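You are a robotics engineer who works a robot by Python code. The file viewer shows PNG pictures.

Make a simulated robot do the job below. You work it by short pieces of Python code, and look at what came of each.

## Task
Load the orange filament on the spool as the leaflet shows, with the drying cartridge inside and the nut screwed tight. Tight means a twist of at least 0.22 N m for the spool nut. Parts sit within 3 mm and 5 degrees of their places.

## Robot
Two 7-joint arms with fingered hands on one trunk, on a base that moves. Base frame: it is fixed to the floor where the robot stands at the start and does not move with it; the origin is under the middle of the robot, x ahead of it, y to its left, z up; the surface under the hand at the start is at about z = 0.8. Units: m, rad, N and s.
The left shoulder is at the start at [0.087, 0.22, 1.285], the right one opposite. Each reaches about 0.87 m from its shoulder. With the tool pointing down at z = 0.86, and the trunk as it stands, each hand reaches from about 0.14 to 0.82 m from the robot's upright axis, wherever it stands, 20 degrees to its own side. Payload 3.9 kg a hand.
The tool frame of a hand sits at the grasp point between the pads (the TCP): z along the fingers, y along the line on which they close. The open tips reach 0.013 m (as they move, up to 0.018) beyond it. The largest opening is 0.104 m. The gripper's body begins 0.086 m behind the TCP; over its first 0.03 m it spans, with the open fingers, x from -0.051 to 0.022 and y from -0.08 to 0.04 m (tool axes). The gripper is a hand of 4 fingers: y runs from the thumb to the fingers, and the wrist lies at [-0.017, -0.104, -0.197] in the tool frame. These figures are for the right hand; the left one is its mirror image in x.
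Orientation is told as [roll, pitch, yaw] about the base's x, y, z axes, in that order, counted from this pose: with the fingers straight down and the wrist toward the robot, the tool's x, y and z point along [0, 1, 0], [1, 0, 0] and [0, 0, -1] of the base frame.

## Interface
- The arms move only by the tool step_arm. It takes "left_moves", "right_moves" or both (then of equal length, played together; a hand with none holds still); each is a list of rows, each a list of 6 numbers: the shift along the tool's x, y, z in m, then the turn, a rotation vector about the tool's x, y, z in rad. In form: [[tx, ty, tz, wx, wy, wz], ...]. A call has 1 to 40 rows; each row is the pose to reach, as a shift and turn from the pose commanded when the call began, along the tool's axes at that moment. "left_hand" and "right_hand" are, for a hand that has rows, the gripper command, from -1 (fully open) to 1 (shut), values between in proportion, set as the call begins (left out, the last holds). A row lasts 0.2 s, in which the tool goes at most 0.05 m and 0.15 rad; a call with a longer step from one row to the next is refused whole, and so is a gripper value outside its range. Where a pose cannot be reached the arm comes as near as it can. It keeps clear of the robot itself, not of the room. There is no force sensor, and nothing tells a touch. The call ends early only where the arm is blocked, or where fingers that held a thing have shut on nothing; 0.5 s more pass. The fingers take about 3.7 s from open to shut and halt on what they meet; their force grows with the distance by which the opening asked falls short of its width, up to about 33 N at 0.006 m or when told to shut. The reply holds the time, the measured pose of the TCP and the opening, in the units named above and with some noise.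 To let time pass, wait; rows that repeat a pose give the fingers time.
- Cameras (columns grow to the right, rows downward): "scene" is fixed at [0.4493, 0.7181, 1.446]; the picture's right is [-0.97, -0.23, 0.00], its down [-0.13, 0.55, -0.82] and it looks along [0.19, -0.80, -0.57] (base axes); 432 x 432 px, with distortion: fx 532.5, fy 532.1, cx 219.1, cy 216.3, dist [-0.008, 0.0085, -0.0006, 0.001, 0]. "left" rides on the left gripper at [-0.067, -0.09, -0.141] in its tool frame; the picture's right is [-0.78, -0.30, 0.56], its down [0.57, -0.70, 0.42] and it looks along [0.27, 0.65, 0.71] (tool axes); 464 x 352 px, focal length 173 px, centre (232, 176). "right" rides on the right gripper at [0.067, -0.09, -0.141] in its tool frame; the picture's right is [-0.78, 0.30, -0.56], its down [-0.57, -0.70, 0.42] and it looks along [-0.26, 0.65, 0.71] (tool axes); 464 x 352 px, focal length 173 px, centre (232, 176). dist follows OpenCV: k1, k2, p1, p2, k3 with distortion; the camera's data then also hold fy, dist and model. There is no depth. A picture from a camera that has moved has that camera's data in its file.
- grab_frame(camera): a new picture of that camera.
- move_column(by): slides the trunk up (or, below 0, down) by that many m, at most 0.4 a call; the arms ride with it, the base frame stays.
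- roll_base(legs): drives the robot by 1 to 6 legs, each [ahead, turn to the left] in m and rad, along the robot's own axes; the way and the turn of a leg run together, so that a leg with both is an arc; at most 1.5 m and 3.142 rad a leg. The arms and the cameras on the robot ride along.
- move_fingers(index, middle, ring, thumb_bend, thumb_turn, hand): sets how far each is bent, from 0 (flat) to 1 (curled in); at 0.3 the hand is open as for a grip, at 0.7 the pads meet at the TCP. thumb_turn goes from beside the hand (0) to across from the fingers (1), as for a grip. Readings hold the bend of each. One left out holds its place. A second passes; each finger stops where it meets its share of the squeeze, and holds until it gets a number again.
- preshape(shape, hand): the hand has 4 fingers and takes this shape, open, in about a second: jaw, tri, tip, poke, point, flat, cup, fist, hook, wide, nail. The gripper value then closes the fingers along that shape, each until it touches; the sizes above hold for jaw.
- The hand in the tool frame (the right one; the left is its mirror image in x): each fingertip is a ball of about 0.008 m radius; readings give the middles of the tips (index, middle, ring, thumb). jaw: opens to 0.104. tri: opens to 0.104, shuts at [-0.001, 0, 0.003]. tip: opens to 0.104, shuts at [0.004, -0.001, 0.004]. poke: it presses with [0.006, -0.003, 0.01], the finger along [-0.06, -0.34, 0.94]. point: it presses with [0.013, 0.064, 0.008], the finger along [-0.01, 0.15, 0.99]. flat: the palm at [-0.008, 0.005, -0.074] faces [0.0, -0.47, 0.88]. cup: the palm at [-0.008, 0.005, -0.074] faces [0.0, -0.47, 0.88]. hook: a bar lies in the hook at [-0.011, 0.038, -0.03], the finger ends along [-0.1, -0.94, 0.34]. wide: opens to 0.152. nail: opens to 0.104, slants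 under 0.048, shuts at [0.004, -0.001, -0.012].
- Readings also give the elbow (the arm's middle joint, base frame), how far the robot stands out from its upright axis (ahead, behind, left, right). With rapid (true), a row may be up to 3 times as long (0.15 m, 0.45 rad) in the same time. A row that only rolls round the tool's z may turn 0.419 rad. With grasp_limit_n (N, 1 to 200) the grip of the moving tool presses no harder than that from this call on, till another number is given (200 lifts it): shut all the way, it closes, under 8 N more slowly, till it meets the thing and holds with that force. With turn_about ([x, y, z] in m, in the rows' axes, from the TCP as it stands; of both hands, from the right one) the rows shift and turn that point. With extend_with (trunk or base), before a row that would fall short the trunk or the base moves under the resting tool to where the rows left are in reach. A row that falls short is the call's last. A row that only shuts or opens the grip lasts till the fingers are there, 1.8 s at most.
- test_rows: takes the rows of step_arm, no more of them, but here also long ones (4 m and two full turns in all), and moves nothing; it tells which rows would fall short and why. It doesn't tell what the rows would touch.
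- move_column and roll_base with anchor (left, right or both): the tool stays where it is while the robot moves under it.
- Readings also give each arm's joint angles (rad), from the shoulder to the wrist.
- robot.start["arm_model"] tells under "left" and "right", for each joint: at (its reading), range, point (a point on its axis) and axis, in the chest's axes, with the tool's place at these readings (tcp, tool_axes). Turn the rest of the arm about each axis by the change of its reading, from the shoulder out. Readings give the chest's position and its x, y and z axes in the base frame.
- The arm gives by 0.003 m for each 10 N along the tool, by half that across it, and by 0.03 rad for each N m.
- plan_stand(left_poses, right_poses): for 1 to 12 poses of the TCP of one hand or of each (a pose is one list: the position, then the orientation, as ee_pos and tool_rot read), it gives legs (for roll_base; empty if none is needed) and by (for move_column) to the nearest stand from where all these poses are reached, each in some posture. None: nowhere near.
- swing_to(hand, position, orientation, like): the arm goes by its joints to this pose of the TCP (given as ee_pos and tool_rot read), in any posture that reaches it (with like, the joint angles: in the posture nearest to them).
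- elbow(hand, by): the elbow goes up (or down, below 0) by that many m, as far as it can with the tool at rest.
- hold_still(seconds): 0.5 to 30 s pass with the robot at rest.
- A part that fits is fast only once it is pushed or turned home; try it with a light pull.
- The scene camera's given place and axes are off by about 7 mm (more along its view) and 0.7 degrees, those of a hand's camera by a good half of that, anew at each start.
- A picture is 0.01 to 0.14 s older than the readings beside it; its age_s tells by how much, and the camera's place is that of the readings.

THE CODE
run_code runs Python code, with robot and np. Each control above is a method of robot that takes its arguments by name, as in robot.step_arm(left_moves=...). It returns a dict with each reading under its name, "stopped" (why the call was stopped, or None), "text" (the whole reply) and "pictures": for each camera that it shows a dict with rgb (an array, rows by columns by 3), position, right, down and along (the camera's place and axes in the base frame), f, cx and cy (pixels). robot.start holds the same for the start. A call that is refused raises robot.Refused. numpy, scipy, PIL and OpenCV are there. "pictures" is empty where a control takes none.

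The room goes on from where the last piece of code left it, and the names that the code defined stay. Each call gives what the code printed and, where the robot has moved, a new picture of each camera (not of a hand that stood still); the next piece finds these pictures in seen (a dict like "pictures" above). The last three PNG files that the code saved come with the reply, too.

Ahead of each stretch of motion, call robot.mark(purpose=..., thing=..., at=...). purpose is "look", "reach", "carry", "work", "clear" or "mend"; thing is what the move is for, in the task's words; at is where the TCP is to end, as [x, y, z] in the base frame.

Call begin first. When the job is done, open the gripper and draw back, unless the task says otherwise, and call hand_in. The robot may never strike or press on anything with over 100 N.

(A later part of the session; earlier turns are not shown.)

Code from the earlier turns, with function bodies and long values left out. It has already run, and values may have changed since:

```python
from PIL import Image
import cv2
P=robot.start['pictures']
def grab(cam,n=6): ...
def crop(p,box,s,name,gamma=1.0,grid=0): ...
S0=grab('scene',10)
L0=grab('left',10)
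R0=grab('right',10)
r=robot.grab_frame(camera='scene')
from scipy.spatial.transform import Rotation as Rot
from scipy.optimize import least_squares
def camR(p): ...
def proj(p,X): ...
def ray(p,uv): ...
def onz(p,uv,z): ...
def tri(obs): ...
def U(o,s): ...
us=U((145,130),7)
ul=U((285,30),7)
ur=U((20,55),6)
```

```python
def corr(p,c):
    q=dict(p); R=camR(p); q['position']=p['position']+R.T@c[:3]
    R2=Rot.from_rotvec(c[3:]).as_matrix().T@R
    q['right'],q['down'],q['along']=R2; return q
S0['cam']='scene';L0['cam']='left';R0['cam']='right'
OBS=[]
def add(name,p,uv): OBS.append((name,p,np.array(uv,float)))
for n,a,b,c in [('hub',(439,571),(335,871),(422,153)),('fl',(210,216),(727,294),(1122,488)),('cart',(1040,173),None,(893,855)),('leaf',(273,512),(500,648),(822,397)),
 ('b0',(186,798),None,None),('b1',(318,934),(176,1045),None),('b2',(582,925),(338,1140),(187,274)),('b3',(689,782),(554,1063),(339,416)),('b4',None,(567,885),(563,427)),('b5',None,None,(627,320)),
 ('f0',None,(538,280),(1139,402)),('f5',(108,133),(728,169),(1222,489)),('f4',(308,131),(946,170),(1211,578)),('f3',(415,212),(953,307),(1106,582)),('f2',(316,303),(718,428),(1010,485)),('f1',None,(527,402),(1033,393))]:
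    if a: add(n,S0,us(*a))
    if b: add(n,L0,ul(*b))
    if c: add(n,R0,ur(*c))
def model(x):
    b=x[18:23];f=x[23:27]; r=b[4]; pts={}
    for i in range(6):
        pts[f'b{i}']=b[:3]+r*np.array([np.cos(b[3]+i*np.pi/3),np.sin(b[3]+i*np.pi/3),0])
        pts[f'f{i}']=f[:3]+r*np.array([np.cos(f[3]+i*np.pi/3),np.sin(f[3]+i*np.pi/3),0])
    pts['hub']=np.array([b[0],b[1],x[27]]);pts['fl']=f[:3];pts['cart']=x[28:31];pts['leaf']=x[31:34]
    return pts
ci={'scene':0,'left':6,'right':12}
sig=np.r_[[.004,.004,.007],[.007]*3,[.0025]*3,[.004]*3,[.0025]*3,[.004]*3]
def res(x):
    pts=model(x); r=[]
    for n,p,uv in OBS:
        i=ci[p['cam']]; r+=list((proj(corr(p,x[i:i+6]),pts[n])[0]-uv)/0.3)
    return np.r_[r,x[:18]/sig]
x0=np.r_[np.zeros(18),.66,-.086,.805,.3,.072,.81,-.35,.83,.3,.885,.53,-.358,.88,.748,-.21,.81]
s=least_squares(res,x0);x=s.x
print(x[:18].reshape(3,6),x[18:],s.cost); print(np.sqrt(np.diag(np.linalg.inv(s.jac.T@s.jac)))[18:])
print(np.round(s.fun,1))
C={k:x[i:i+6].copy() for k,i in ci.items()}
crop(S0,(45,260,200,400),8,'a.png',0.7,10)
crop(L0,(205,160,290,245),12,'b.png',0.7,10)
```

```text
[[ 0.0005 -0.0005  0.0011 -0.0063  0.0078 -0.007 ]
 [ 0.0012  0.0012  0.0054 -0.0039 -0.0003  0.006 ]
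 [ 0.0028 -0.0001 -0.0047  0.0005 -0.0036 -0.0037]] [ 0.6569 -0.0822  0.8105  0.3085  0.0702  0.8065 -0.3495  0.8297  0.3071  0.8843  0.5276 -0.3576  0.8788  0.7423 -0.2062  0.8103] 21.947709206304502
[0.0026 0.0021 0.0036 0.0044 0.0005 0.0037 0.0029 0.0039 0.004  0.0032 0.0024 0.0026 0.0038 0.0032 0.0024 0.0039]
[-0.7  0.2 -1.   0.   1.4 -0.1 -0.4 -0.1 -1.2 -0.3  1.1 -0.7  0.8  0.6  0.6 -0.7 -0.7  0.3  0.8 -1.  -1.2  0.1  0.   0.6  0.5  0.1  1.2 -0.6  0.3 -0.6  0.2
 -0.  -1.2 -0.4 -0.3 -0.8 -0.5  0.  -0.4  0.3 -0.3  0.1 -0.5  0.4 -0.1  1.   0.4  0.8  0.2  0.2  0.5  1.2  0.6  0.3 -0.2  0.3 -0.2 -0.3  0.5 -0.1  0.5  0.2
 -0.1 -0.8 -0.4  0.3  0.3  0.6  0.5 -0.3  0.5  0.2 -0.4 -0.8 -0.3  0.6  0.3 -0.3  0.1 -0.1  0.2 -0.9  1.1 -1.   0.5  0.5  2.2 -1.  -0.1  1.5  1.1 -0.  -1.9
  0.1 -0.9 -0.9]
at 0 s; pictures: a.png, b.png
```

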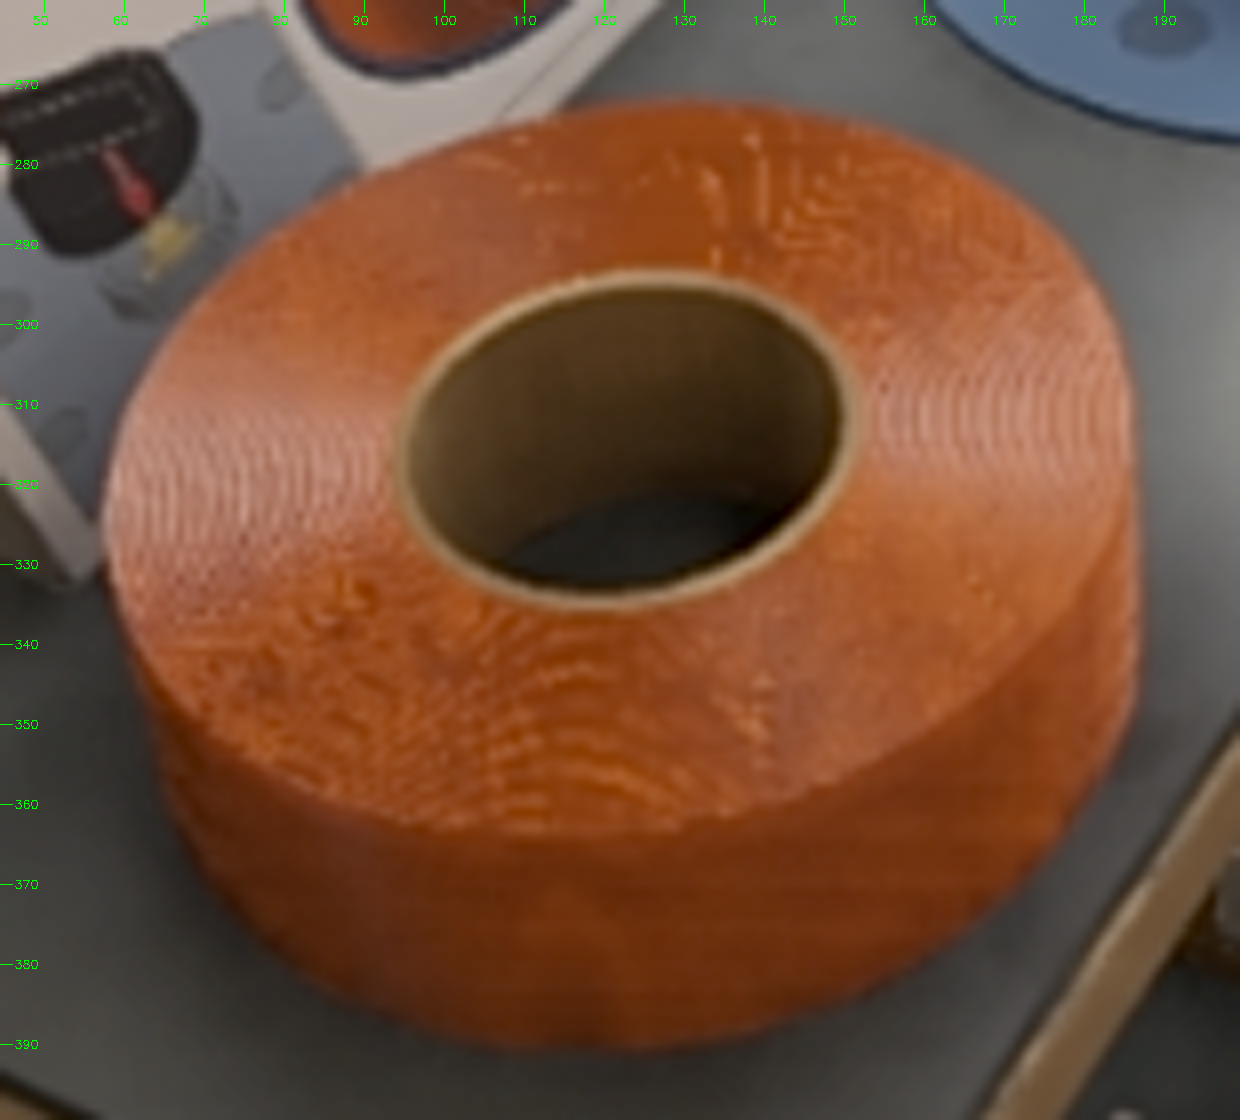

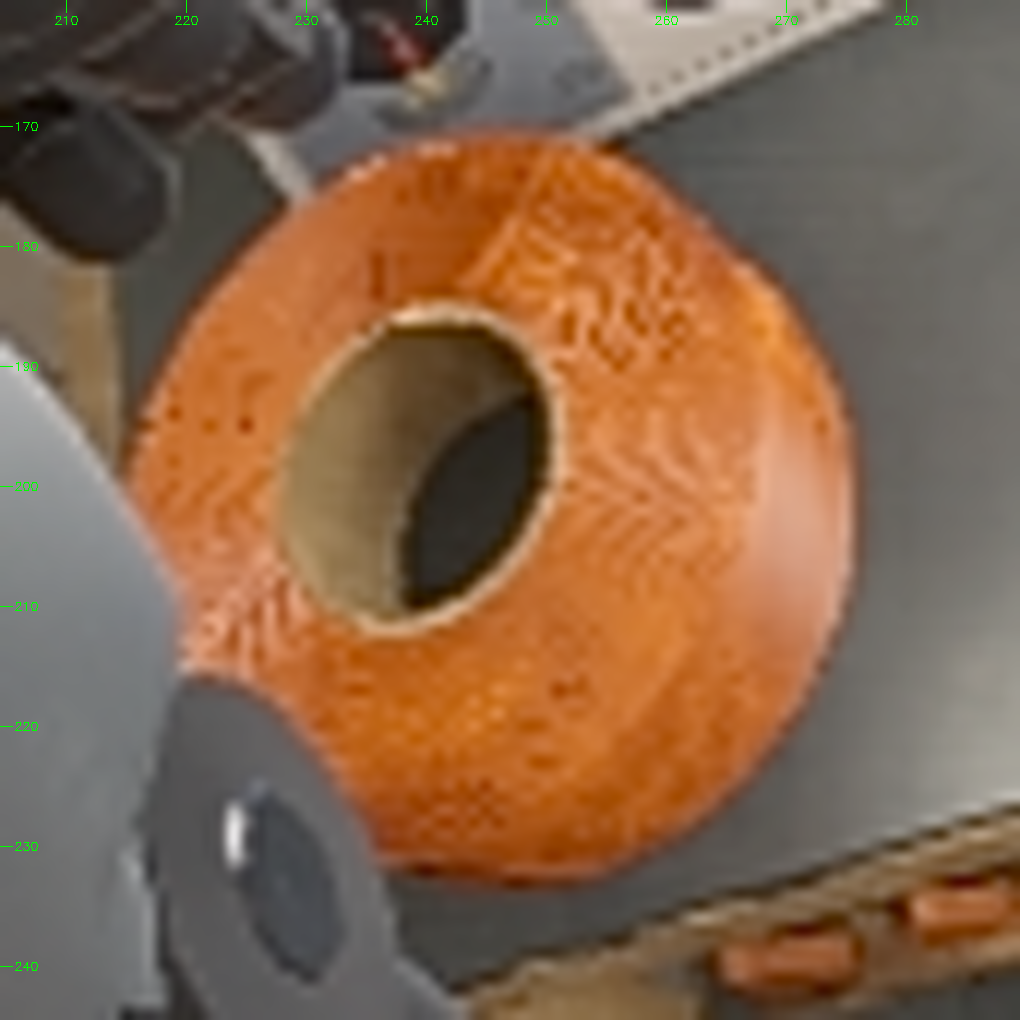

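```python
Sc=corr(S0,C['scene']);Lc=corr(L0,C['left']);Rc=corr(R0,C['right'])
def circ(p,pts,z):
    Q=onz(p,pts,z)[:,:2]; A=np.c_[2*Q,np.ones(len(Q))]; s=np.linalg.lstsq(A,(Q**2).sum(1),rcond=None)[0]
    r=np.sqrt(s[2]+s[0]**2+s[1]**2); return np.r_[s[:2],r,np.std(np.linalg.norm(Q-s[:2],axis=1))]
u1=U((45,260),8);u2=U((205,160),12)
print(tri([(Sc,u1(626,438)),(Lc,u2(420,471))]))
inn=[u1(*q) for q in [(408,460),(450,365),(540,305),(650,283),(770,306),(843,415),(800,515),(700,578),(600,594),(470,560)]]
out=[u1(*q) for q in [(103,520),(170,335),(370,175),(700,100),(980,172),(1130,400),(1060,620),(800,785),(560,838),(280,780)]]
bot=[u1(*q) for q in [(165,810),(300,965),(600,1050),(900,968),(1090,800),(1138,680)]]
for z in [.86,.865,.87]:
    print(z,circ(Sc,inn,z),circ(Sc,out,z))
for z in [.80,.805,.81]: print('bot',z,circ(Sc,bot,z))
print('base',circ(Sc,[us(*q) for q in [(77,805),(150,660),(260,605),(640,615),(760,705),(801,810),(730,945),(440,1028),(170,955)]],.8105))
print('hub bottom',circ(Sc,[us(*q) for q in [(298,795),(330,845),(440,879),(545,848),(580,795)]],.8105))
for z in [.86,.865,.87]: print('hub shoulder',z,circ(Sc,[us(*q) for q in [(293,620),(330,678),(440,709),(545,682),(587,622),(550,565),(330,562)]],z))
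print('neck out',circ(Sc,[us(*q) for q in [(344,571),(439,516),(534,571),(439,627),(372,611),(506,611)]],.8843))
print('neck in',circ(Sc,[us(*q) for q in [(360,571),(439,526),(517,571),(439,614)]],.8843))
print('flange hole',circ(Sc,[us(*q) for q in [(135,218),(210,181),(286,215),(210,252)]],.8297),circ(Lc,[ul(*q) for q in [(638,318),(690,262),(770,241),(816,270),(770,325),(690,347)]],.8297))
print('flange out',circ(Lc,[ul(*q) for q in [(420,385),(520,230),(700,125),(920,88),(1119,200),(1020,355),(820,465),(600,498)]],.8297))
for z in [.805,.808]:
  print('nut bot',z,circ(Sc,[us(*q) for q in [(582,385),(610,422),(685,440),(760,422),(786,385)]],z))
  print('cart bot',z,circ(Sc,[us(*q) for q in [(958,355),(975,378),(1020,389),(1065,381),(1083,360)]],z))
for z in [.82,.825,.83]:
  print('nut top',z,circ(Sc,[us(*q) for q in [(582,345),(610,380),(685,397),(760,381),(788,348)]],z),circ(Rc,[ur(*q) for q in [(822,650),(880,588),(975,655),(910,718),(850,700)]],z))
for z in [.855,.86,.865]:
  print('cart top',z,circ(Sc,[us(*q) for q in [(968,215),(1033,246),(1098,217),(1000,190),(1070,192)]],z),circ(Rc,[ur(*q) for q in [(833,862),(888,808),(946,865),(890,917)]],z))
for a,b,c in [((607,296),(995,497),(912,585)),((763,282),(1250,520),(917,688)),((771,301),(1243,545),(895,686)),((606,312),(976,524),None)]:
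    print(tri([(Sc,us(*a)),(Lc,ul(*b))]))
```

```text
(array([0.7179, 0.1887, 0.863 ]), [array([0.6, 0.4]), array([-0.2, -0.3])])
0.86 [0.7207 0.1837 0.0412 0.0002] [0.721  0.1841 0.0966 0.0007]
0.865 [0.7184 0.1883 0.0408 0.0002] [0.7187 0.1886 0.0957 0.0006]
0.87 [0.716  0.1928 0.0405 0.0002] [0.7163 0.1932 0.0949 0.0006]
bot 0.8 [0.7218 0.1814 0.0973 0.0005]
bot 0.805 [0.7196 0.1856 0.0965 0.0005]
bot 0.81 [0.7175 0.1897 0.0957 0.0005]
base [ 0.6577 -0.0843  0.1022  0.0013]
hub bottom [ 0.6566 -0.0823  0.0392  0.0003]
hub shoulder 0.86 [ 0.6596 -0.0943  0.0408  0.0006]
hub shoulder 0.865 [ 0.6578 -0.0874  0.0404  0.0006]
hub shoulder 0.87 [ 0.656  -0.0804  0.0401  0.0006]
neck out [ 0.6566 -0.0827  0.026   0.0004]
neck in [ 0.6569 -0.0832  0.021   0.    ]
flange hole [ 0.806  -0.3496  0.0254  0.0003] [ 0.8061 -0.3491  0.026   0.0002]
flange out [ 0.8073 -0.3498  0.1007  0.0011]
nut bot 0.805 [ 0.635  -0.3207  0.0336  0.0004]
cart bot 0.805 [ 0.5296 -0.3665  0.0208  0.0004]
nut bot 0.808 [ 0.6342 -0.3159  0.0335  0.0004]
cart bot 0.808 [ 0.5292 -0.3615  0.0207  0.0004]
nut top 0.82 [ 0.6357 -0.3226  0.0338  0.0003] [ 0.6385 -0.3127  0.034   0.0008]
nut top 0.825 [ 0.6342 -0.3143  0.0335  0.0003] [ 0.6352 -0.3131  0.0335  0.0007]
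nut top 0.83 [ 0.6327 -0.306   0.0333  0.0003] [ 0.6318 -0.3134  0.0331  0.0007]
cart top 0.855 [ 0.5299 -0.3733  0.0209  0.0007] [ 0.5356 -0.3595  0.021   0.0004]
cart top 0.86 [ 0.5292 -0.3641  0.0207  0.0007] [ 0.5333 -0.3592  0.0207  0.0004]
cart top 0.865 [ 0.5285 -0.3548  0.0206  0.0007] [ 0.531  -0.359   0.0205  0.0004]
(array([ 0.6591, -0.3043,  0.8455]), [array([-0.4, -0.3]), array([0.3, 0.5])])
(array([ 0.6112, -0.3262,  0.8446]), [array([-0., -0.]), array([0., 0.])])
(array([ 0.6077, -0.3224,  0.8401]), [array([-0., -0.]), array([0., 0.])])
(array([ 0.6569, -0.2966,  0.8436]), [array([-0.1, -0.1]), array([0.1, 0.1])])
at 0 s; pictures: none, as the robot has not moved
```

```python
crop(S0,(210,0,400,150),7,'a.png',0.5,10)
crop(L0,(130,110,290,300),6,'b.png',0.55,10)
crop(R0,(180,120,330,295),6,'c.png',0.55,10)
print('leaflet bottom',onz(Sc,[(54,333),(183.5,203)],.809))
print('leaflet top right',tri([(Sc,(115,74)),(Lc,(315,4.5)),(Rc,(227.5,32))]))
print('table edge',onz(Sc,[(146,431),(320,169),(163,136)],.807))
print(robot.grab_frame(camera='left').keys())
print(robot.test_rows(left_moves=[[0,0,0.01,0,0,0]]))
```

```text
leaflet bottom [[ 0.8344  0.2044  0.809 ]
 [ 0.7421 -0.2071  0.809 ]]
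leaflet top right (array([ 0.8863, -0.2387,  1.0722]), [array([-0.2,  0.2]), array([ 0.3, -0.3]), array([-0.1, -0.2])])
table edge [[ 0.6342  0.3318  0.807 ]
 [ 0.4658 -0.4351  0.807 ]
 [ 0.8895 -0.5101  0.807 ]]
dict_keys(['stopped', 'text', 'taken', 'pictures'])
{'stopped': None, 'text': 'every row is in reach\nleft fingertips at the last pose, as now bent (base frame): [[0.572, 0.076, 1.141], [0.573, 0.099, 1.14], [0.573, 0.123, 1.144], [0.453, 0.088, 1.143]]', 'every row is in reach': '', 'left fingertips at the last pose, as now bent (base frame)': [[0.572, 0.076, 1.141], [0.573, 0.099, 1.14], [0.573, 0.123, 1.144], [0.453, 0.088, 1.143]], 'pictures': {}}
at 0 s; pictures: scene, a.png, b.png, c.png
```

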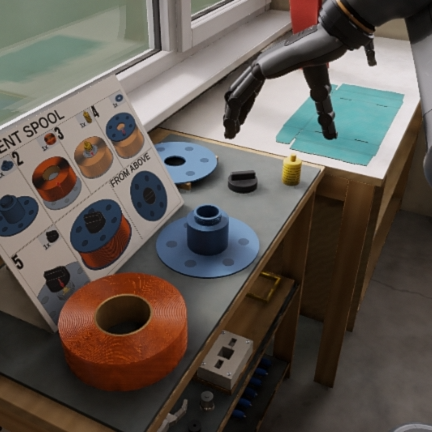

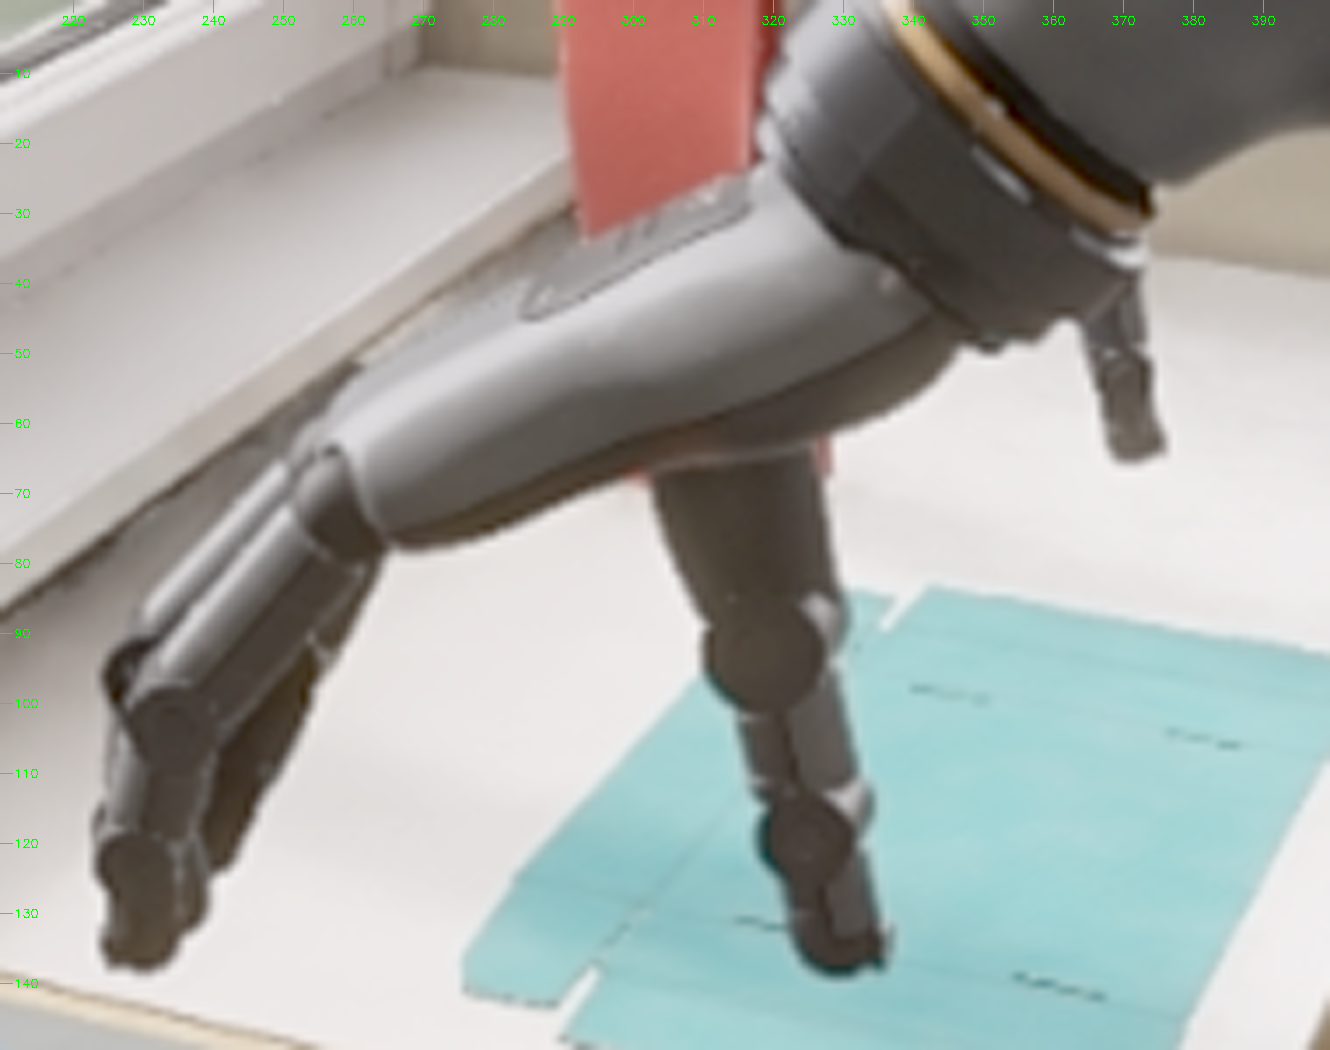

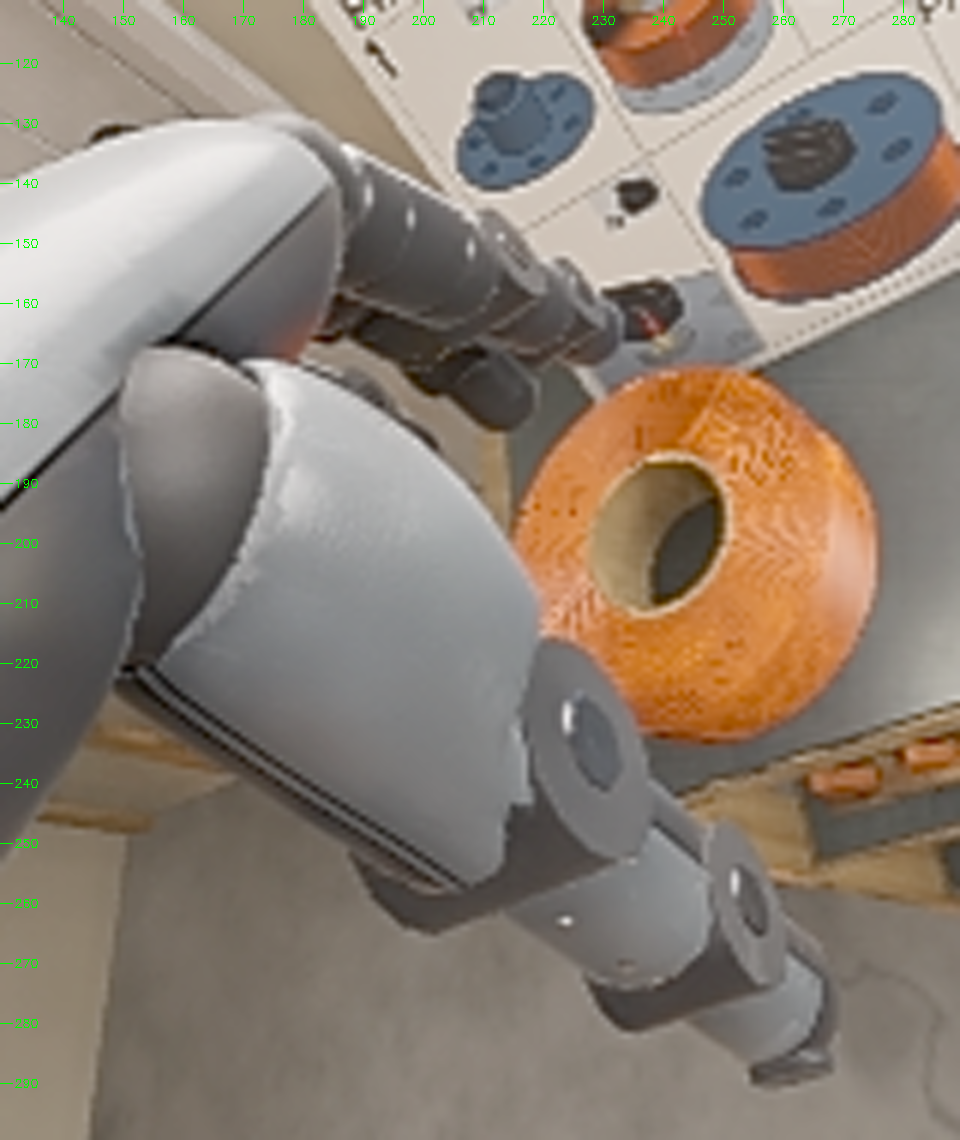

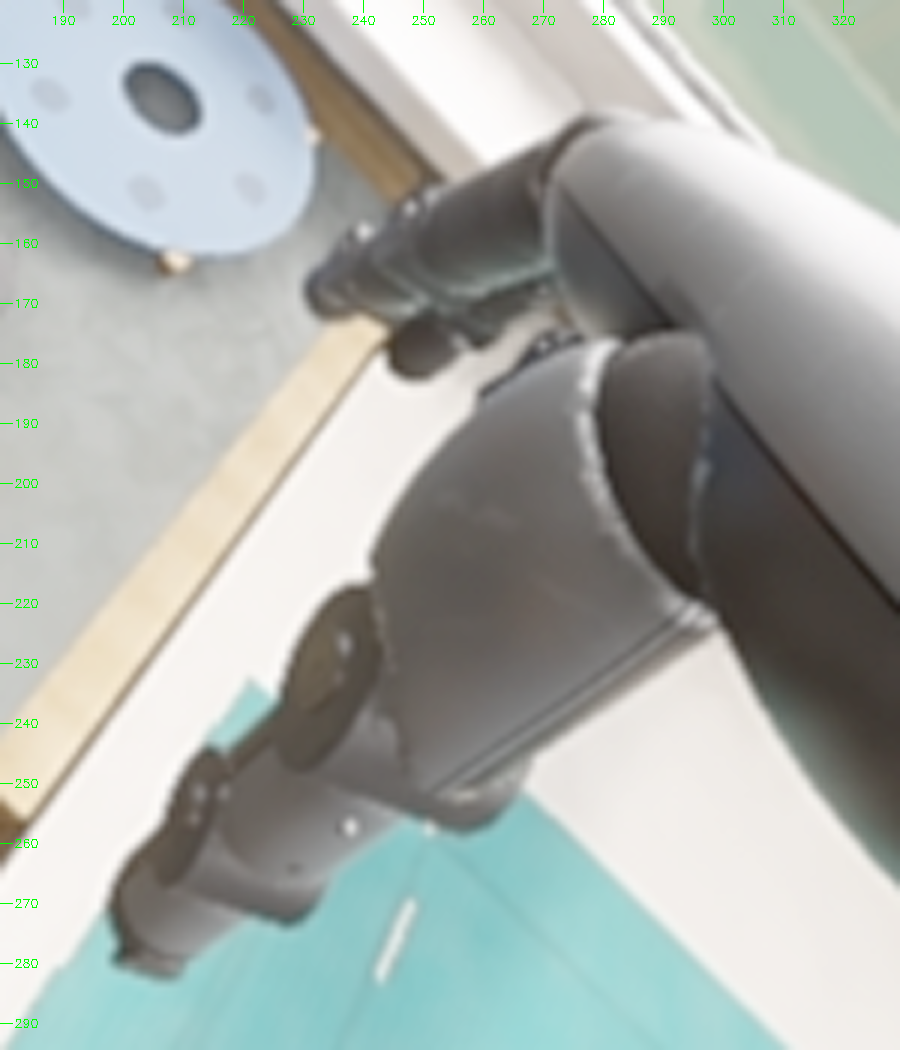

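```python
TA=np.radians(-12.4); A_=np.array([np.cos(TA),np.sin(TA),0]); B_=np.array([-np.sin(TA),np.cos(TA),0]); Z_=np.array([0,0,1.])
def ab(X): X=np.atleast_2d(X); return np.c_[X@A_,X@B_,X[:,2]]
F=np.array([.8065,-.3495,.8297])
for a,b in [((630,515),(936,448)),((428,325),(1108,351)),((1112,268),(1135,652)),((808,97),(1272,525))]:
    X,e=tri([(Lc,ul(*a)),(Rc,ur(*b))]); print('stick',ab(X-F),e)
for z in [.15,.25,.35]:
    print('base',z,onz(Lc,[(377,350),(385,330),(420,315),(440,316),(463,322)],z)[:,:2].tolist(),onz(Rc,[(0,285),(20,292),(28,305),(18,335)],z)[:,:2].round(3).tolist())
print('white table corner',tri([(Sc,(383,179)),(Rc,(137,325))]))
print('leg',onz(Sc,[(315,380),(333,387)],0))
print('wedge',onz(Rc,[ur(1053,292),ur(822,399)],.807),ab(onz(Rc,[ur(1053,292),ur(822,399)],.807)))
# sill lines in the (a,z) plane
def azline(p,uv):
    d=ray(p,uv)[0]; return np.array([p['position']@A_,p['position'][2]]),np.array([d@A_,d[2]])
crop(S0,(110,0,310,150),6,'a.png',1.6,10)
crop(R0,(170,30,300,170),7,'b.png',1.6,10)
crop(L0,(310,0,464,80),7,'c.png',1.4,10)
```

```text
stick [[-0.0744  0.0714 -0.0056]] [array([0. , 0.1]), array([ 0., -0.])]
stick [[ 0.0775  0.0722 -0.0037]] [array([0., 0.]), array([ 0., -0.])]
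stick [[-0.0745 -0.0711 -0.0052]] [array([0.1, 0.3]), array([ 0.2, -0.2])]
stick [[ 0.076  -0.0709 -0.002 ]] [array([0. , 0.2]), array([ 0.1, -0.1])]
base 0.15 [[0.2049401007266366, 0.16368913344212752], [0.25008067986005433, 0.09191603954065454], [0.25801819873681187, -0.05302586535332118], [0.23883089987248904, -0.10684843238920336], [0.20753418562471046, -0.15242540169856628]] [[0.239, -0.08], [0.24, -0.146], [0.215, -0.197], [0.14, -0.239]]
base 0.25 [[0.2242367124874586, 0.15137448518139354], [0.26541930250208545, 0.08589455654579738], [0.2726608486211265, -0.04633863938962435], [0.25515591895945655, -0.09544196846349934], [0.22660334439319385, -0.13702268535304382]] [[0.25, -0.104], [0.251, -0.164], [0.229, -0.211], [0.16, -0.248]]
base 0.35 [[0.2435333242482806, 0.1390598369206596], [0.28075792514411657, 0.07987307355094021], [0.2873034985054411, -0.03965141342592754], [0.27148093804642415, -0.08403550453779529], [0.24567250316167716, -0.1216199690075214]] [[0.262, -0.128], [0.262, -0.182], [0.242, -0.224], [0.181, -0.258]]
white table corner (array([ 0.3195, -0.4452,  0.7951]), [array([-1.8, -0.2]), array([-1.6,  2.8])])
leg [[ 0.3898 -0.4656  0.    ]
 [ 0.3302 -0.4516  0.    ]]
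wedge [[ 0.9334 -0.2459  0.807 ]
 [ 0.7451 -0.2064  0.807 ]] [[ 0.9644 -0.0398  0.807 ]
 [ 0.772  -0.0416  0.807 ]]
at 0 s; pictures: a.png, b.png, c.png
```

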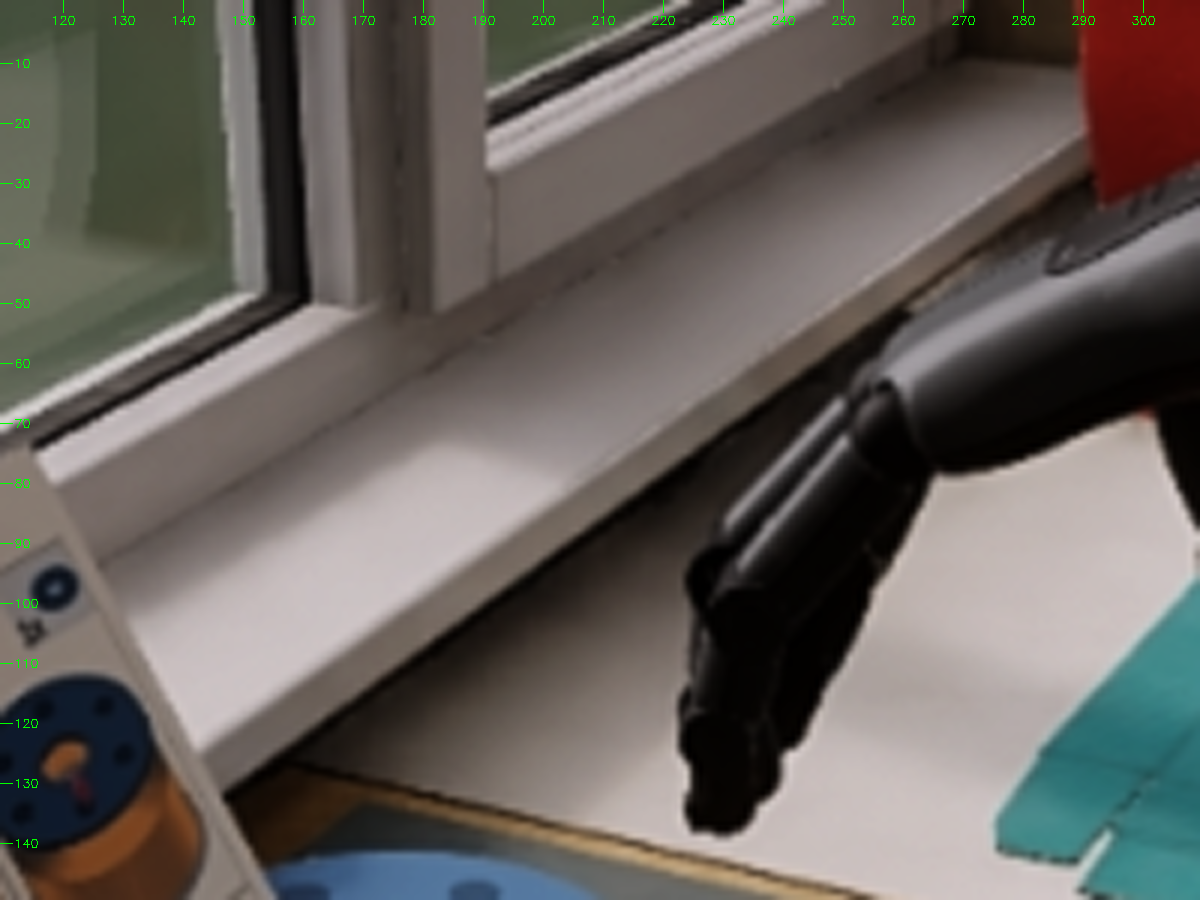

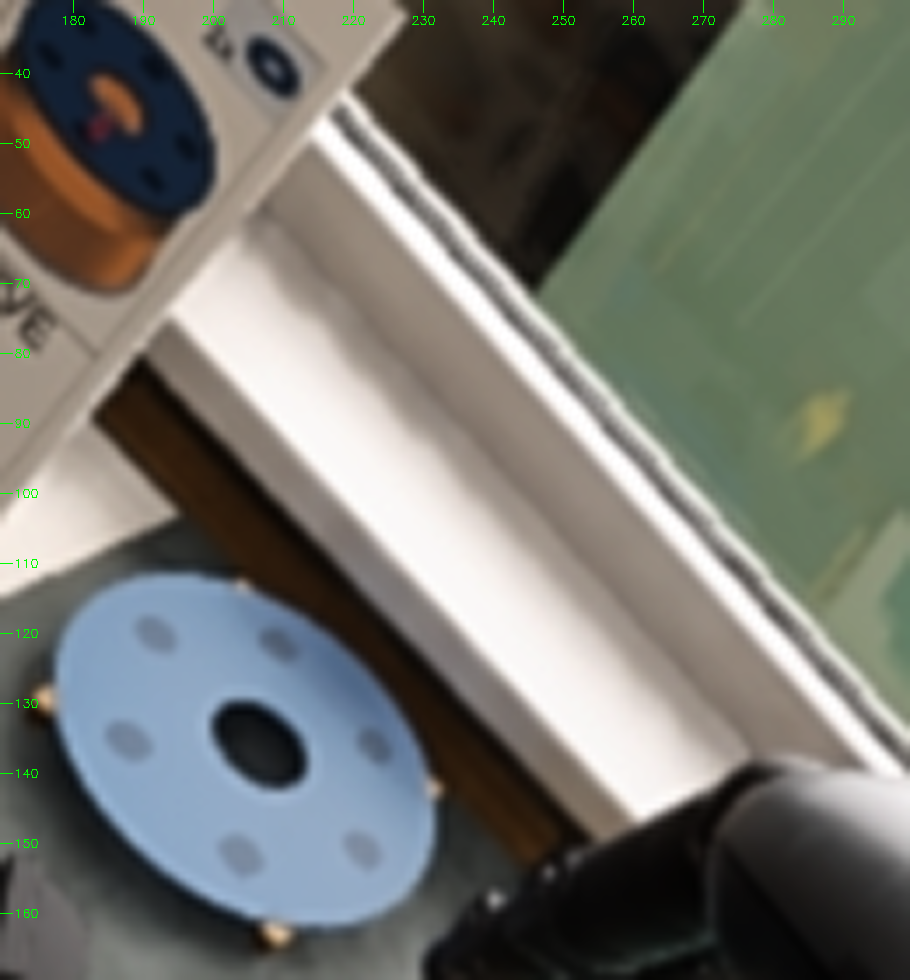

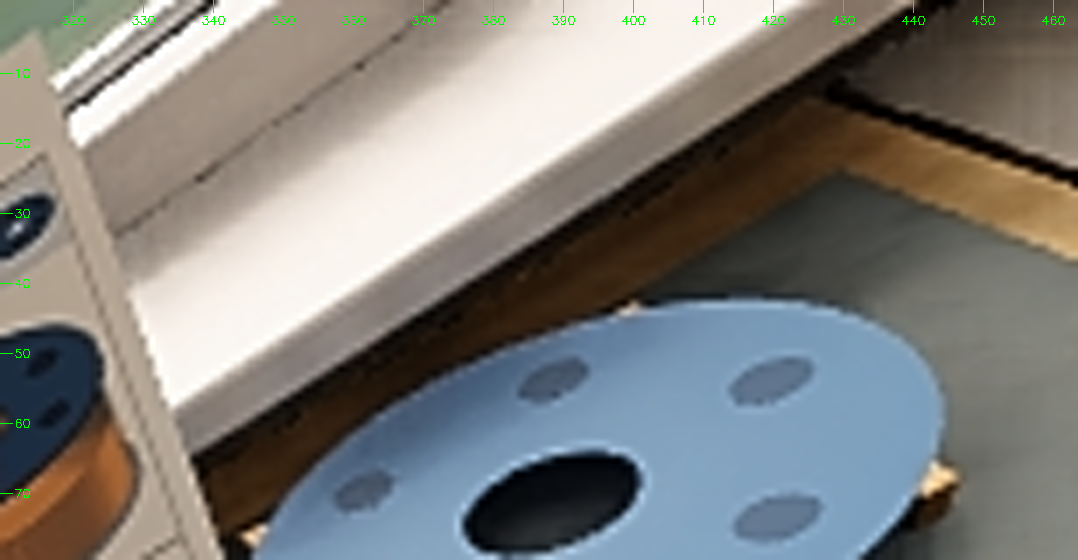

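```python
ua=U((110,0),6);ub=U((170,30),7);uc=U((310,0),7)
for nm,p,uv in [('S',Sc,ua(205,750)),('S',Sc,ua(1085,130)),('S',Sc,ua(570,487)),('R',Rc,ub(170,317)),('R',Rc,ub(640,820)),('L',Lc,uc(175,412)),('L',Lc,uc(800,3))]:
    print(nm,[ab(onz(p,uv,z))[0,0].round(3) for z in [.82,.85,.88,.9,.92,.95,1.0]])
AM=robot.start['arm_model']
R00=np.array([[0,1,0],[1,0,0],[0,0,-1.]]).T
def Rof(rpy): return Rot.from_euler('xyz',rpy).as_matrix()@R00
def rpyof(R): return Rot.from_matrix(R@R00.T).as_euler('xyz')
def rod(a,t):
    K=np.array([[0,-a[2],a[1]],[a[2],0,-a[0]],[-a[1],a[0],0]]); return np.eye(3)+np.sin(t)*K+(1-np.cos(t))*K@K
AMn={h:{k:np.array(v,float) for k,v in AM[h].items()} for h in AM}
for h in AMn: AMn[h]['axis']/=np.linalg.norm(AMn[h]['axis'],axis=1)[:,None]
def fk(h,q):
    m=AMn[h]; R=np.eye(3);t=np.zeros(3);P=[];Ax=[]
    for i in range(7):
        p=R@m['point'][i]+t; a=R@m['axis'][i]; P.append(p);Ax.append(a)
        Q=rod(a,q[i]-m['at'][i]); R=Q@R; t=Q@(t-p)+p
    return R@m['tcp']+t,R@m['tool_axes'].T,np.array(P),np.array(Ax)
for h in AMn:
    p,R,Pj,_=fk(h,AMn[h]['at']); print(h,p,R.T@(Pj[5]-p),R.T@(Pj[6]-p),np.linalg.norm(Pj[3]-Pj[1]),np.linalg.norm(Pj[5]-Pj[3]))
def ik(h,p,R,q0,it=60,center=0.05):
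    m=AMn[h];lo,hi=m['range'].T;q=np.array(q0,float);mid=(lo+hi)/2;half=(hi-lo)/2
    for k in range(it):
        pp,RR,Pj,Ax=fk(h,q); e=np.r_[p-pp,0.3*Rot.from_matrix(R@RR.T).as_rotvec()]
        J=np.r_[np.cross(Ax,pp-Pj).T,0.3*Ax.T]; Ji=J.T@np.linalg.inv(J@J.T+1e-4*np.eye(6))
        dq=Ji@e
        if k<it-8: dq+=(np.eye(7)-Ji@J)@(-center*((q-mid)/half)**3*3)
        dq*=min(1,0.3/np.abs(dq).max()); q=np.clip(q+dq,lo+.02,hi-.02)
    pp,RR,Pj,Ax=fk(h,q); return q,np.linalg.norm(np.r_[p-pp,0.3*Rot.from_matrix(R@RR.T).as_rotvec()]),Pj[3]
K=np.array([.7185,.188,.865]);SP=np.array([.657,-.082,.8105])
def vpose(h,c,yaw,roll,d):
    sg=1 if h=='left' else -1
    return list(c+sg*d*np.array([-np.sin(yaw),np.cos(yaw),0]))+[-sg*roll,0,yaw]
for h in ['left','right']:
    print(Rof(vpose(h,K,TA,.26,.097)[3:])[:,2])
LP=[vpose('left',np.r_[c[:2],z],TA,.26,.097) for c in (K,SP) for z in (.84,.94)]
RP=[vpose('right',np.r_[c[:2],z],TA,.26,.097) for c in (K,SP) for z in (.84,.94)]
print(robot.plan_stand(left_poses=LP,right_poses=RP)['text'])
RP2=[vpose('right',F,TA+np.radians(45),.17,.1)]
th=np.radians(62); LP2=[list(F+0.055*(np.cos(th)*B_-np.sin(th)*A_)+[0,0,.025])+[0,-.43,TA+th-np.pi/2]]
print(robot.plan_stand(left_poses=LP2,right_poses=RP2)['text'])
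print(robot.plan_stand(left_poses=LP+LP2,right_poses=RP+RP2)['text'])
```

```text
S [np.float64(1.047), np.float64(1.011), np.float64(0.974), np.float64(0.95), np.float64(0.926), np.float64(0.889), np.float64(0.828)]
S [np.float64(1.046), np.float64(1.01), np.float64(0.973), np.float64(0.949), np.float64(0.925), np.float64(0.888), np.float64(0.827)]
S [np.float64(1.051), np.float64(1.014), np.float64(0.977), np.float64(0.953), np.float64(0.928), np.float64(0.892), np.float64(0.831)]
R [np.float64(1.068), np.float64(1.022), np.float64(0.975), np.float64(0.944), np.float64(0.913), np.float64(0.866), np.float64(0.789)]
R [np.float64(1.074), np.float64(1.027), np.float64(0.98), np.float64(0.949), np.float64(0.917), np.float64(0.87), np.float64(0.792)]
L [np.float64(1.059), np.float64(1.017), np.float64(0.976), np.float64(0.949), np.float64(0.921), np.float64(0.88), np.float64(0.811)]
L [np.float64(1.061), np.float64(1.02), np.float64(0.978), np.float64(0.951), np.float64(0.923), np.float64(0.881), np.float64(0.812)]
left [ 0.5128  0.0885 -0.1226] [ 0.0168 -0.1044 -0.1965] [ 0.0168 -0.0713 -0.1526] 0.29065808091295176 0.3516080346067194
right [ 0.4547 -0.4064 -0.1887] [-0.0168 -0.1044 -0.1965] [-0.0167 -0.0714 -0.1526] 0.2906883382593805 0.34971790059989777
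[-0.0552 -0.2511 -0.9664]
[ 0.0552  0.2511 -0.9664]
legs: [[0.15, 0.0]]
by: 0.0
legs: [[0.0, -0.588], [0.2704, 0.0], [0.0, 0.588]]
by: -0.2
legs: [[0.0, -0.321], [0.2372, 0.0], [0.0, 0.321]]
by: 0.0
at 0 s; pictures: scene
```

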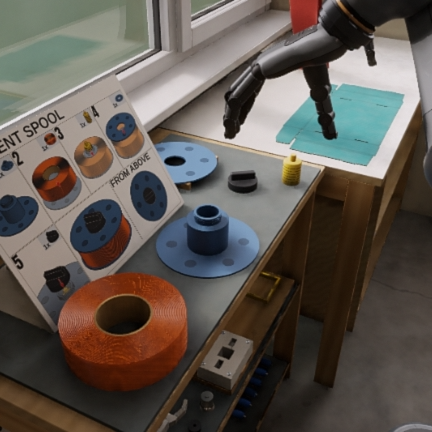

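```python
rng=np.random.default_rng(0)
def margin(h,q):
    lo,hi=AMn[h]['range'].T; return np.minimum(q-lo,hi-q).min()
def best(h,pose,chest,n=6):
    lo,hi=AMn[h]['range'].T; out=[]
    for k in range(n):
        q0=np.array([.9,.9,-.6,1.6,.8,-.8,1.0]) if k==0 else rng.uniform(lo,hi)
        q,e,el=ik(h,np.array(pose[:3])-chest,Rof(pose[3:]),q0)
        if e<.002: out.append((margin(h,q),q,el+chest))
    return max(out,key=lambda t:t[0]) if out else None
for dx,dz in [(.17,0),(.17,-.1),(.2,-.05)]:
    ch=np.array([dx,0,1.2766+dz]); print('---',dx,dz)
    for h,PP in [('left',LP[::2]),('right',RP[::2])]:
        for p in PP: print(h,np.round(p,2),best(h,p,ch,3))
    for yaw in range(-150,181,30):
        print(yaw,best('right',[.657,-.082,.905,0,0,np.radians(yaw)],ch,4))
```

```text
--- 0.17 0
left [ 0.74  0.28  0.84 -0.26  0.   -0.22] (np.float64(0.8046411180664979), array([ 0.3203,  1.1011, -0.7635,  1.7086,  1.0386, -0.5625,  0.4442]), array([0.3347, 0.4661, 1.1454]))
left [ 0.68  0.01  0.84 -0.26  0.   -0.22] (np.float64(0.6684616574670204), array([ 0.3285,  0.587 , -0.9672,  1.8448,  0.2101, -0.9332,  1.0473]), array([0.3541, 0.3564, 1.0431]))
right [ 0.7   0.09  0.84  0.26  0.   -0.22] (np.float64(0.5437685528308442), array([ 0.4185,  0.1423, -1.0391,  1.5008, -0.1827, -1.2245,  1.5342]), array([ 0.3764, -0.229 ,  1.0176]))
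right [ 0.64 -0.18  0.84  0.26  0.   -0.22] (np.float64(0.4307002815135048), array([-0.0849,  0.8147, -0.6999,  2.0826,  0.0016, -0.9549,  1.3257]), array([ 0.2386, -0.4204,  1.0635]))
-150 (np.float64(0.3246862385897171), array([ 1.4317,  0.4771, -1.8078,  1.0351, -1.1793,  1.6824,  0.228 ]), array([ 0.5461, -0.2529,  1.2553]))
-120 (np.float64(0.3794667119397601), array([ 1.5557,  0.4391, -1.9282,  1.1749, -1.3228,  1.6277, -0.0959]), array([ 0.5503, -0.2331,  1.2856]))
-90 None
-60 (np.float64(0.5801664271893978), array([ 1.6554,  0.5547, -1.9445,  1.6258, -1.8675,  1.427 , -0.6109]), array([ 0.5469, -0.2562,  1.3244]))
-30 (np.float64(0.3822831006882783), array([ 0.0468,  0.0168, -0.6638,  1.8691, -0.5568, -1.6248,  1.0973]), array([ 0.277 , -0.209 ,  0.9887]))
0 (np.float64(0.40609852980135175), array([ 0.3293,  0.6826, -0.9531,  2.1072,  0.0628, -1.4057,  1.1754]), array([ 0.3525, -0.3801,  1.0577]))
30 (np.float64(0.361137088536549), array([ 0.4247,  0.9216, -0.9876,  2.1521,  0.4045, -1.0221,  0.7641]), array([ 0.3661, -0.4291,  1.1115]))
60 (np.float64(0.41691486399241784), array([ 0.5392,  1.0068, -0.9705,  2.0964,  0.955 , -0.8415,  0.0564]), array([ 0.3859, -0.4408,  1.1444]))
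90 (np.float64(0.6095753512785049), array([ 0.4174,  0.6862, -0.6001,  1.9037,  1.2642, -1.3065, -0.7697]), array([ 0.3817, -0.3827,  1.076 ]))
120 (np.float64(0.7978945479697517), array([ 0.9326,  0.8817, -1.1164,  1.7006,  1.8509, -1.2092, -1.2852]), array([ 0.47  , -0.3929,  1.1892]))
150 (np.float64(0.4283999128693168), array([ 0.9783,  0.6937, -1.0816,  1.5073,  1.8262, -1.5787, -1.7029]), array([ 0.4945, -0.3453,  1.1743]))
180 (np.float64(0.3844425139601151), array([ 1.307 ,  0.5711, -1.66  ,  1.0198, -1.0757,  1.6227,  0.6066]), array([ 0.5356, -0.2878,  1.2319]))
--- 0.17 -0.1
left [ 0.74  0.28  0.84 -0.26  0.   -0.22] (np.float64(0.5942740863525318), array([ 0.3388,  1.2814, -0.641 ,  1.919 ,  1.1497, -0.6959,  0.522 ]), array([0.3275, 0.4895, 1.0953]))
left [ 0.68  0.01  0.84 -0.26  0.   -0.22] (np.float64(0.5407451115015718), array([ 1.0468,  0.9838, -1.2675,  1.8929, -2.3216,  0.8392, -1.9188]), array([0.4717, 0.4071, 1.1255]))
right [ 0.7   0.09  0.84  0.26  0.   -0.22] (np.float64(0.6571041878183133), array([ 1.71  ,  0.4482, -1.8321,  1.6058, -2.2052,  0.9921, -0.9817]), array([ 0.5486, -0.2199,  1.2345]))
right [ 0.64 -0.18  0.84  0.26  0.   -0.22] (np.float64(0.1627479653400674), array([ 0.0105,  1.0104, -0.6393,  2.3505,  0.2047, -1.157 ,  1.3837]), array([ 0.2663, -0.4583,  1.0082]))
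-150 None
-120 (np.float64(0.2575470799090973), array([ 1.7226,  0.5735, -1.8721,  1.3314, -1.2437,  1.7496, -0.0843]), array([ 0.5442, -0.2541,  1.2473]))
-90 (np.float64(0.34772951899138227), array([ 1.7965,  0.6076, -1.8846,  1.5332, -1.4753,  1.6594, -0.3961]), array([ 0.5388, -0.2571,  1.2708]))
-60 (np.float64(0.11383514001589479), array([ 1.3827,  0.7901, -1.5395,  2.1321,  1.0967, -1.8933,  2.6762]), array([ 0.5245, -0.3374,  1.178 ]))
-30 (np.float64(0.14170672767987336), array([ 0.1787, -0.0857, -0.6072,  2.0037, -0.5908, -1.8654,  0.9217]), array([ 0.314 , -0.1786,  0.8986]))
0 (np.float64(0.42409440316537106), array([ 1.9547,  0.9955, -2.0323,  2.0892, -2.1195,  0.9163, -1.3926]), array([ 0.4855, -0.3491,  1.3262]))
30 (np.float64(0.18898668189723278), array([ 0.4769,  0.9308, -0.7785,  2.3243,  0.6076, -1.2687,  0.708 ]), array([ 0.3809, -0.4307,  1.025 ]))
60 (np.float64(0.2958035877827734), array([ 0.3725,  0.7331, -0.4989,  2.2175,  0.9728, -1.3496, -0.0678]), array([ 0.3693, -0.3971,  0.9803]))
90 (np.float64(0.4552233512166408), array([ 0.7647,  1.0458, -0.806 ,  2.058 ,  1.6212, -1.1297, -0.5896]), array([ 0.4261, -0.4377,  1.0927]))
120 (np.float64(0.7571224823285172), array([ 1.1621,  0.999 , -1.3251,  1.4863, -0.9821,  1.25  ,  1.5728]), array([ 0.4817, -0.4021,  1.1523]))
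150 (np.float64(0.3534913831262392), array([ 1.1131,  0.8106, -1.0279,  1.6411,  1.9957, -1.6536, -1.5791]), array([ 0.5025, -0.3637,  1.1243]))
180 (np.float64(0.34424240158452957), array([ 1.5391,  0.7009, -1.7632,  1.2032, -0.8819,  1.6629,  0.6627]), array([ 0.5376, -0.3033,  1.2073]))
--- 0.2 -0.05
left [ 0.74  0.28  0.84 -0.26  0.   -0.22] (np.float64(0.6315063471820395), array([ 1.0704,  1.4819, -1.8262,  1.8818,  0.4933, -0.1179,  1.4136]), array([0.4038, 0.4864, 1.2439]))
left [ 0.68  0.01  0.84 -0.26  0.   -0.22] (np.float64(0.45241356695431234), array([ 0.3171,  0.6686, -0.9642,  2.0609,  0.2162, -1.0697,  1.1002]), array([0.3792, 0.3772, 1.0039]))
right [ 0.7   0.09  0.84  0.26  0.   -0.22] (np.float64(0.5713037233437706), array([ 0.3895,  0.1699, -1.0446,  1.7118, -0.1854, -1.3946,  1.5025]), array([ 0.3991, -0.238 ,  0.9646]))
right [ 0.64 -0.18  0.84  0.26  0.   -0.22] (np.float64(0.23124733358769411), array([-0.2798,  0.613 , -0.5049,  2.282 , -0.0047, -1.1203,  1.0379]), array([ 0.212 , -0.3761,  0.9862]))
-150 (np.float64(0.1986442727065898), array([ 1.3613,  0.6501, -1.4634,  1.6593,  1.903 , -1.8085, -2.3792]), array([ 0.5661, -0.3026,  1.2104]))
-120 (np.float64(0.34330948607008316), array([ 1.6479,  0.5515, -1.8962,  1.3975, -1.2835,  1.6638,  0.0038]), array([ 0.5772, -0.2552,  1.2731]))
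-90 None
-60 (np.float64(0.1966953291866793), array([ 1.3884,  0.754 , -1.6969,  2.1651,  1.0533, -1.8086,  2.8053]), array([ 0.5576, -0.3293,  1.2216]))
-30 (np.float64(0.48422872688307184), array([ 1.5664,  0.8488, -1.7259,  2.029 , -2.1991,  1.4592, -0.9755]), array([ 0.5524, -0.3386,  1.278 ]))
0 (np.float64(0.3417552450356873), array([ 1.2443,  1.0865, -1.4435,  2.1715, -2.4278,  1.243 , -1.5843]), array([ 0.5037, -0.4146,  1.2288]))
30 (np.float64(0.3822804297840321), array([ 1.3079,  1.2386, -1.5574,  2.131 , -2.2591,  0.7508, -2.1597]), array([ 0.478 , -0.4393,  1.257 ]))
60 (np.float64(0.22737812996154938), array([ 0.5424,  1.1226, -0.9209,  2.2859,  0.9754, -0.898 ,  0.1593]), array([ 0.4064, -0.4605,  1.1211]))
90 (np.float64(0.7583858194592523), array([ 0.8963,  1.1358, -1.1919,  1.7549, -1.2479,  0.8719,  2.1012]), array([ 0.4602, -0.4448,  1.1723]))
120 (np.float64(0.7261231309639302), array([ 0.892 ,  0.9422, -1.0937,  1.5379, -1.2185,  1.281 ,  1.6238]), array([ 0.4869, -0.4086,  1.1407]))
150 (np.float64(0.6055975289305189), array([ 1.258 ,  0.8602, -1.5437,  1.3872, -0.963 ,  1.4015,  1.1218]), array([ 0.5377, -0.3648,  1.2024]))
180 (np.float64(0.4252491131176934), array([ 1.419 ,  0.7122, -1.7144,  1.2859, -0.9845,  1.5819,  0.7146]), array([ 0.563 , -0.3162,  1.2256]))
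at 0 s; pictures: none, as the robot has not moved
```

```python
for cam in ['left','right']:
    fr=[robot.grab_frame(camera=cam)['pictures'][cam] for _ in range(5)]
    print(np.array([np.r_[f['position'],f['along']] for f in fr]))
for h,p in [('left',P['left']),('right',P['right'])]:
    R=Rof(robot.start[h+'_tool_rot']); t=np.array(robot.start[h+'_ee_pos'])
    print(h,R.T@(p['position']-t),camR(p)@R)
import time
t0=time.time(); grab('left',5); print(time.time()-t0)
print([m for m in dir(robot) if not m.startswith('_')])
```

```text
[[ 0.4227  0.0221  1.2955  0.6497  0.2625 -0.7134]
 [ 0.4227  0.0221  1.2955  0.6497  0.2625 -0.7134]
 [ 0.4227  0.0221  1.2955  0.6497  0.2625 -0.7134]
 [ 0.4227  0.0221  1.2955  0.6497  0.2625 -0.7134]
 [ 0.4227  0.0221  1.2955  0.6497  0.2625 -0.7134]]
[[ 0.3638 -0.3393  1.2289  0.6485 -0.266  -0.7131]
 [ 0.3638 -0.3393  1.2289  0.6485 -0.266  -0.7131]
 [ 0.3638 -0.3393  1.2289  0.6485 -0.266  -0.7131]
 [ 0.3638 -0.3393  1.2289  0.6485 -0.266  -0.7131]
 [ 0.3638 -0.3393  1.2289  0.6485 -0.266  -0.7131]]
left [-0.0658 -0.091  -0.1418] [[-0.7761 -0.2966  0.5565]
 [ 0.5734 -0.6992  0.4269]
 [ 0.2625  0.6504  0.7128]]
right [ 0.0662 -0.0916 -0.14  ] [[-0.7749  0.2981 -0.5574]
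 [-0.5737 -0.7018  0.4222]
 [-0.2654  0.647   0.7149]]
1.2459807395935059
['Refused', 'start']
at 0 s; pictures: none, as the robot has not moved
```

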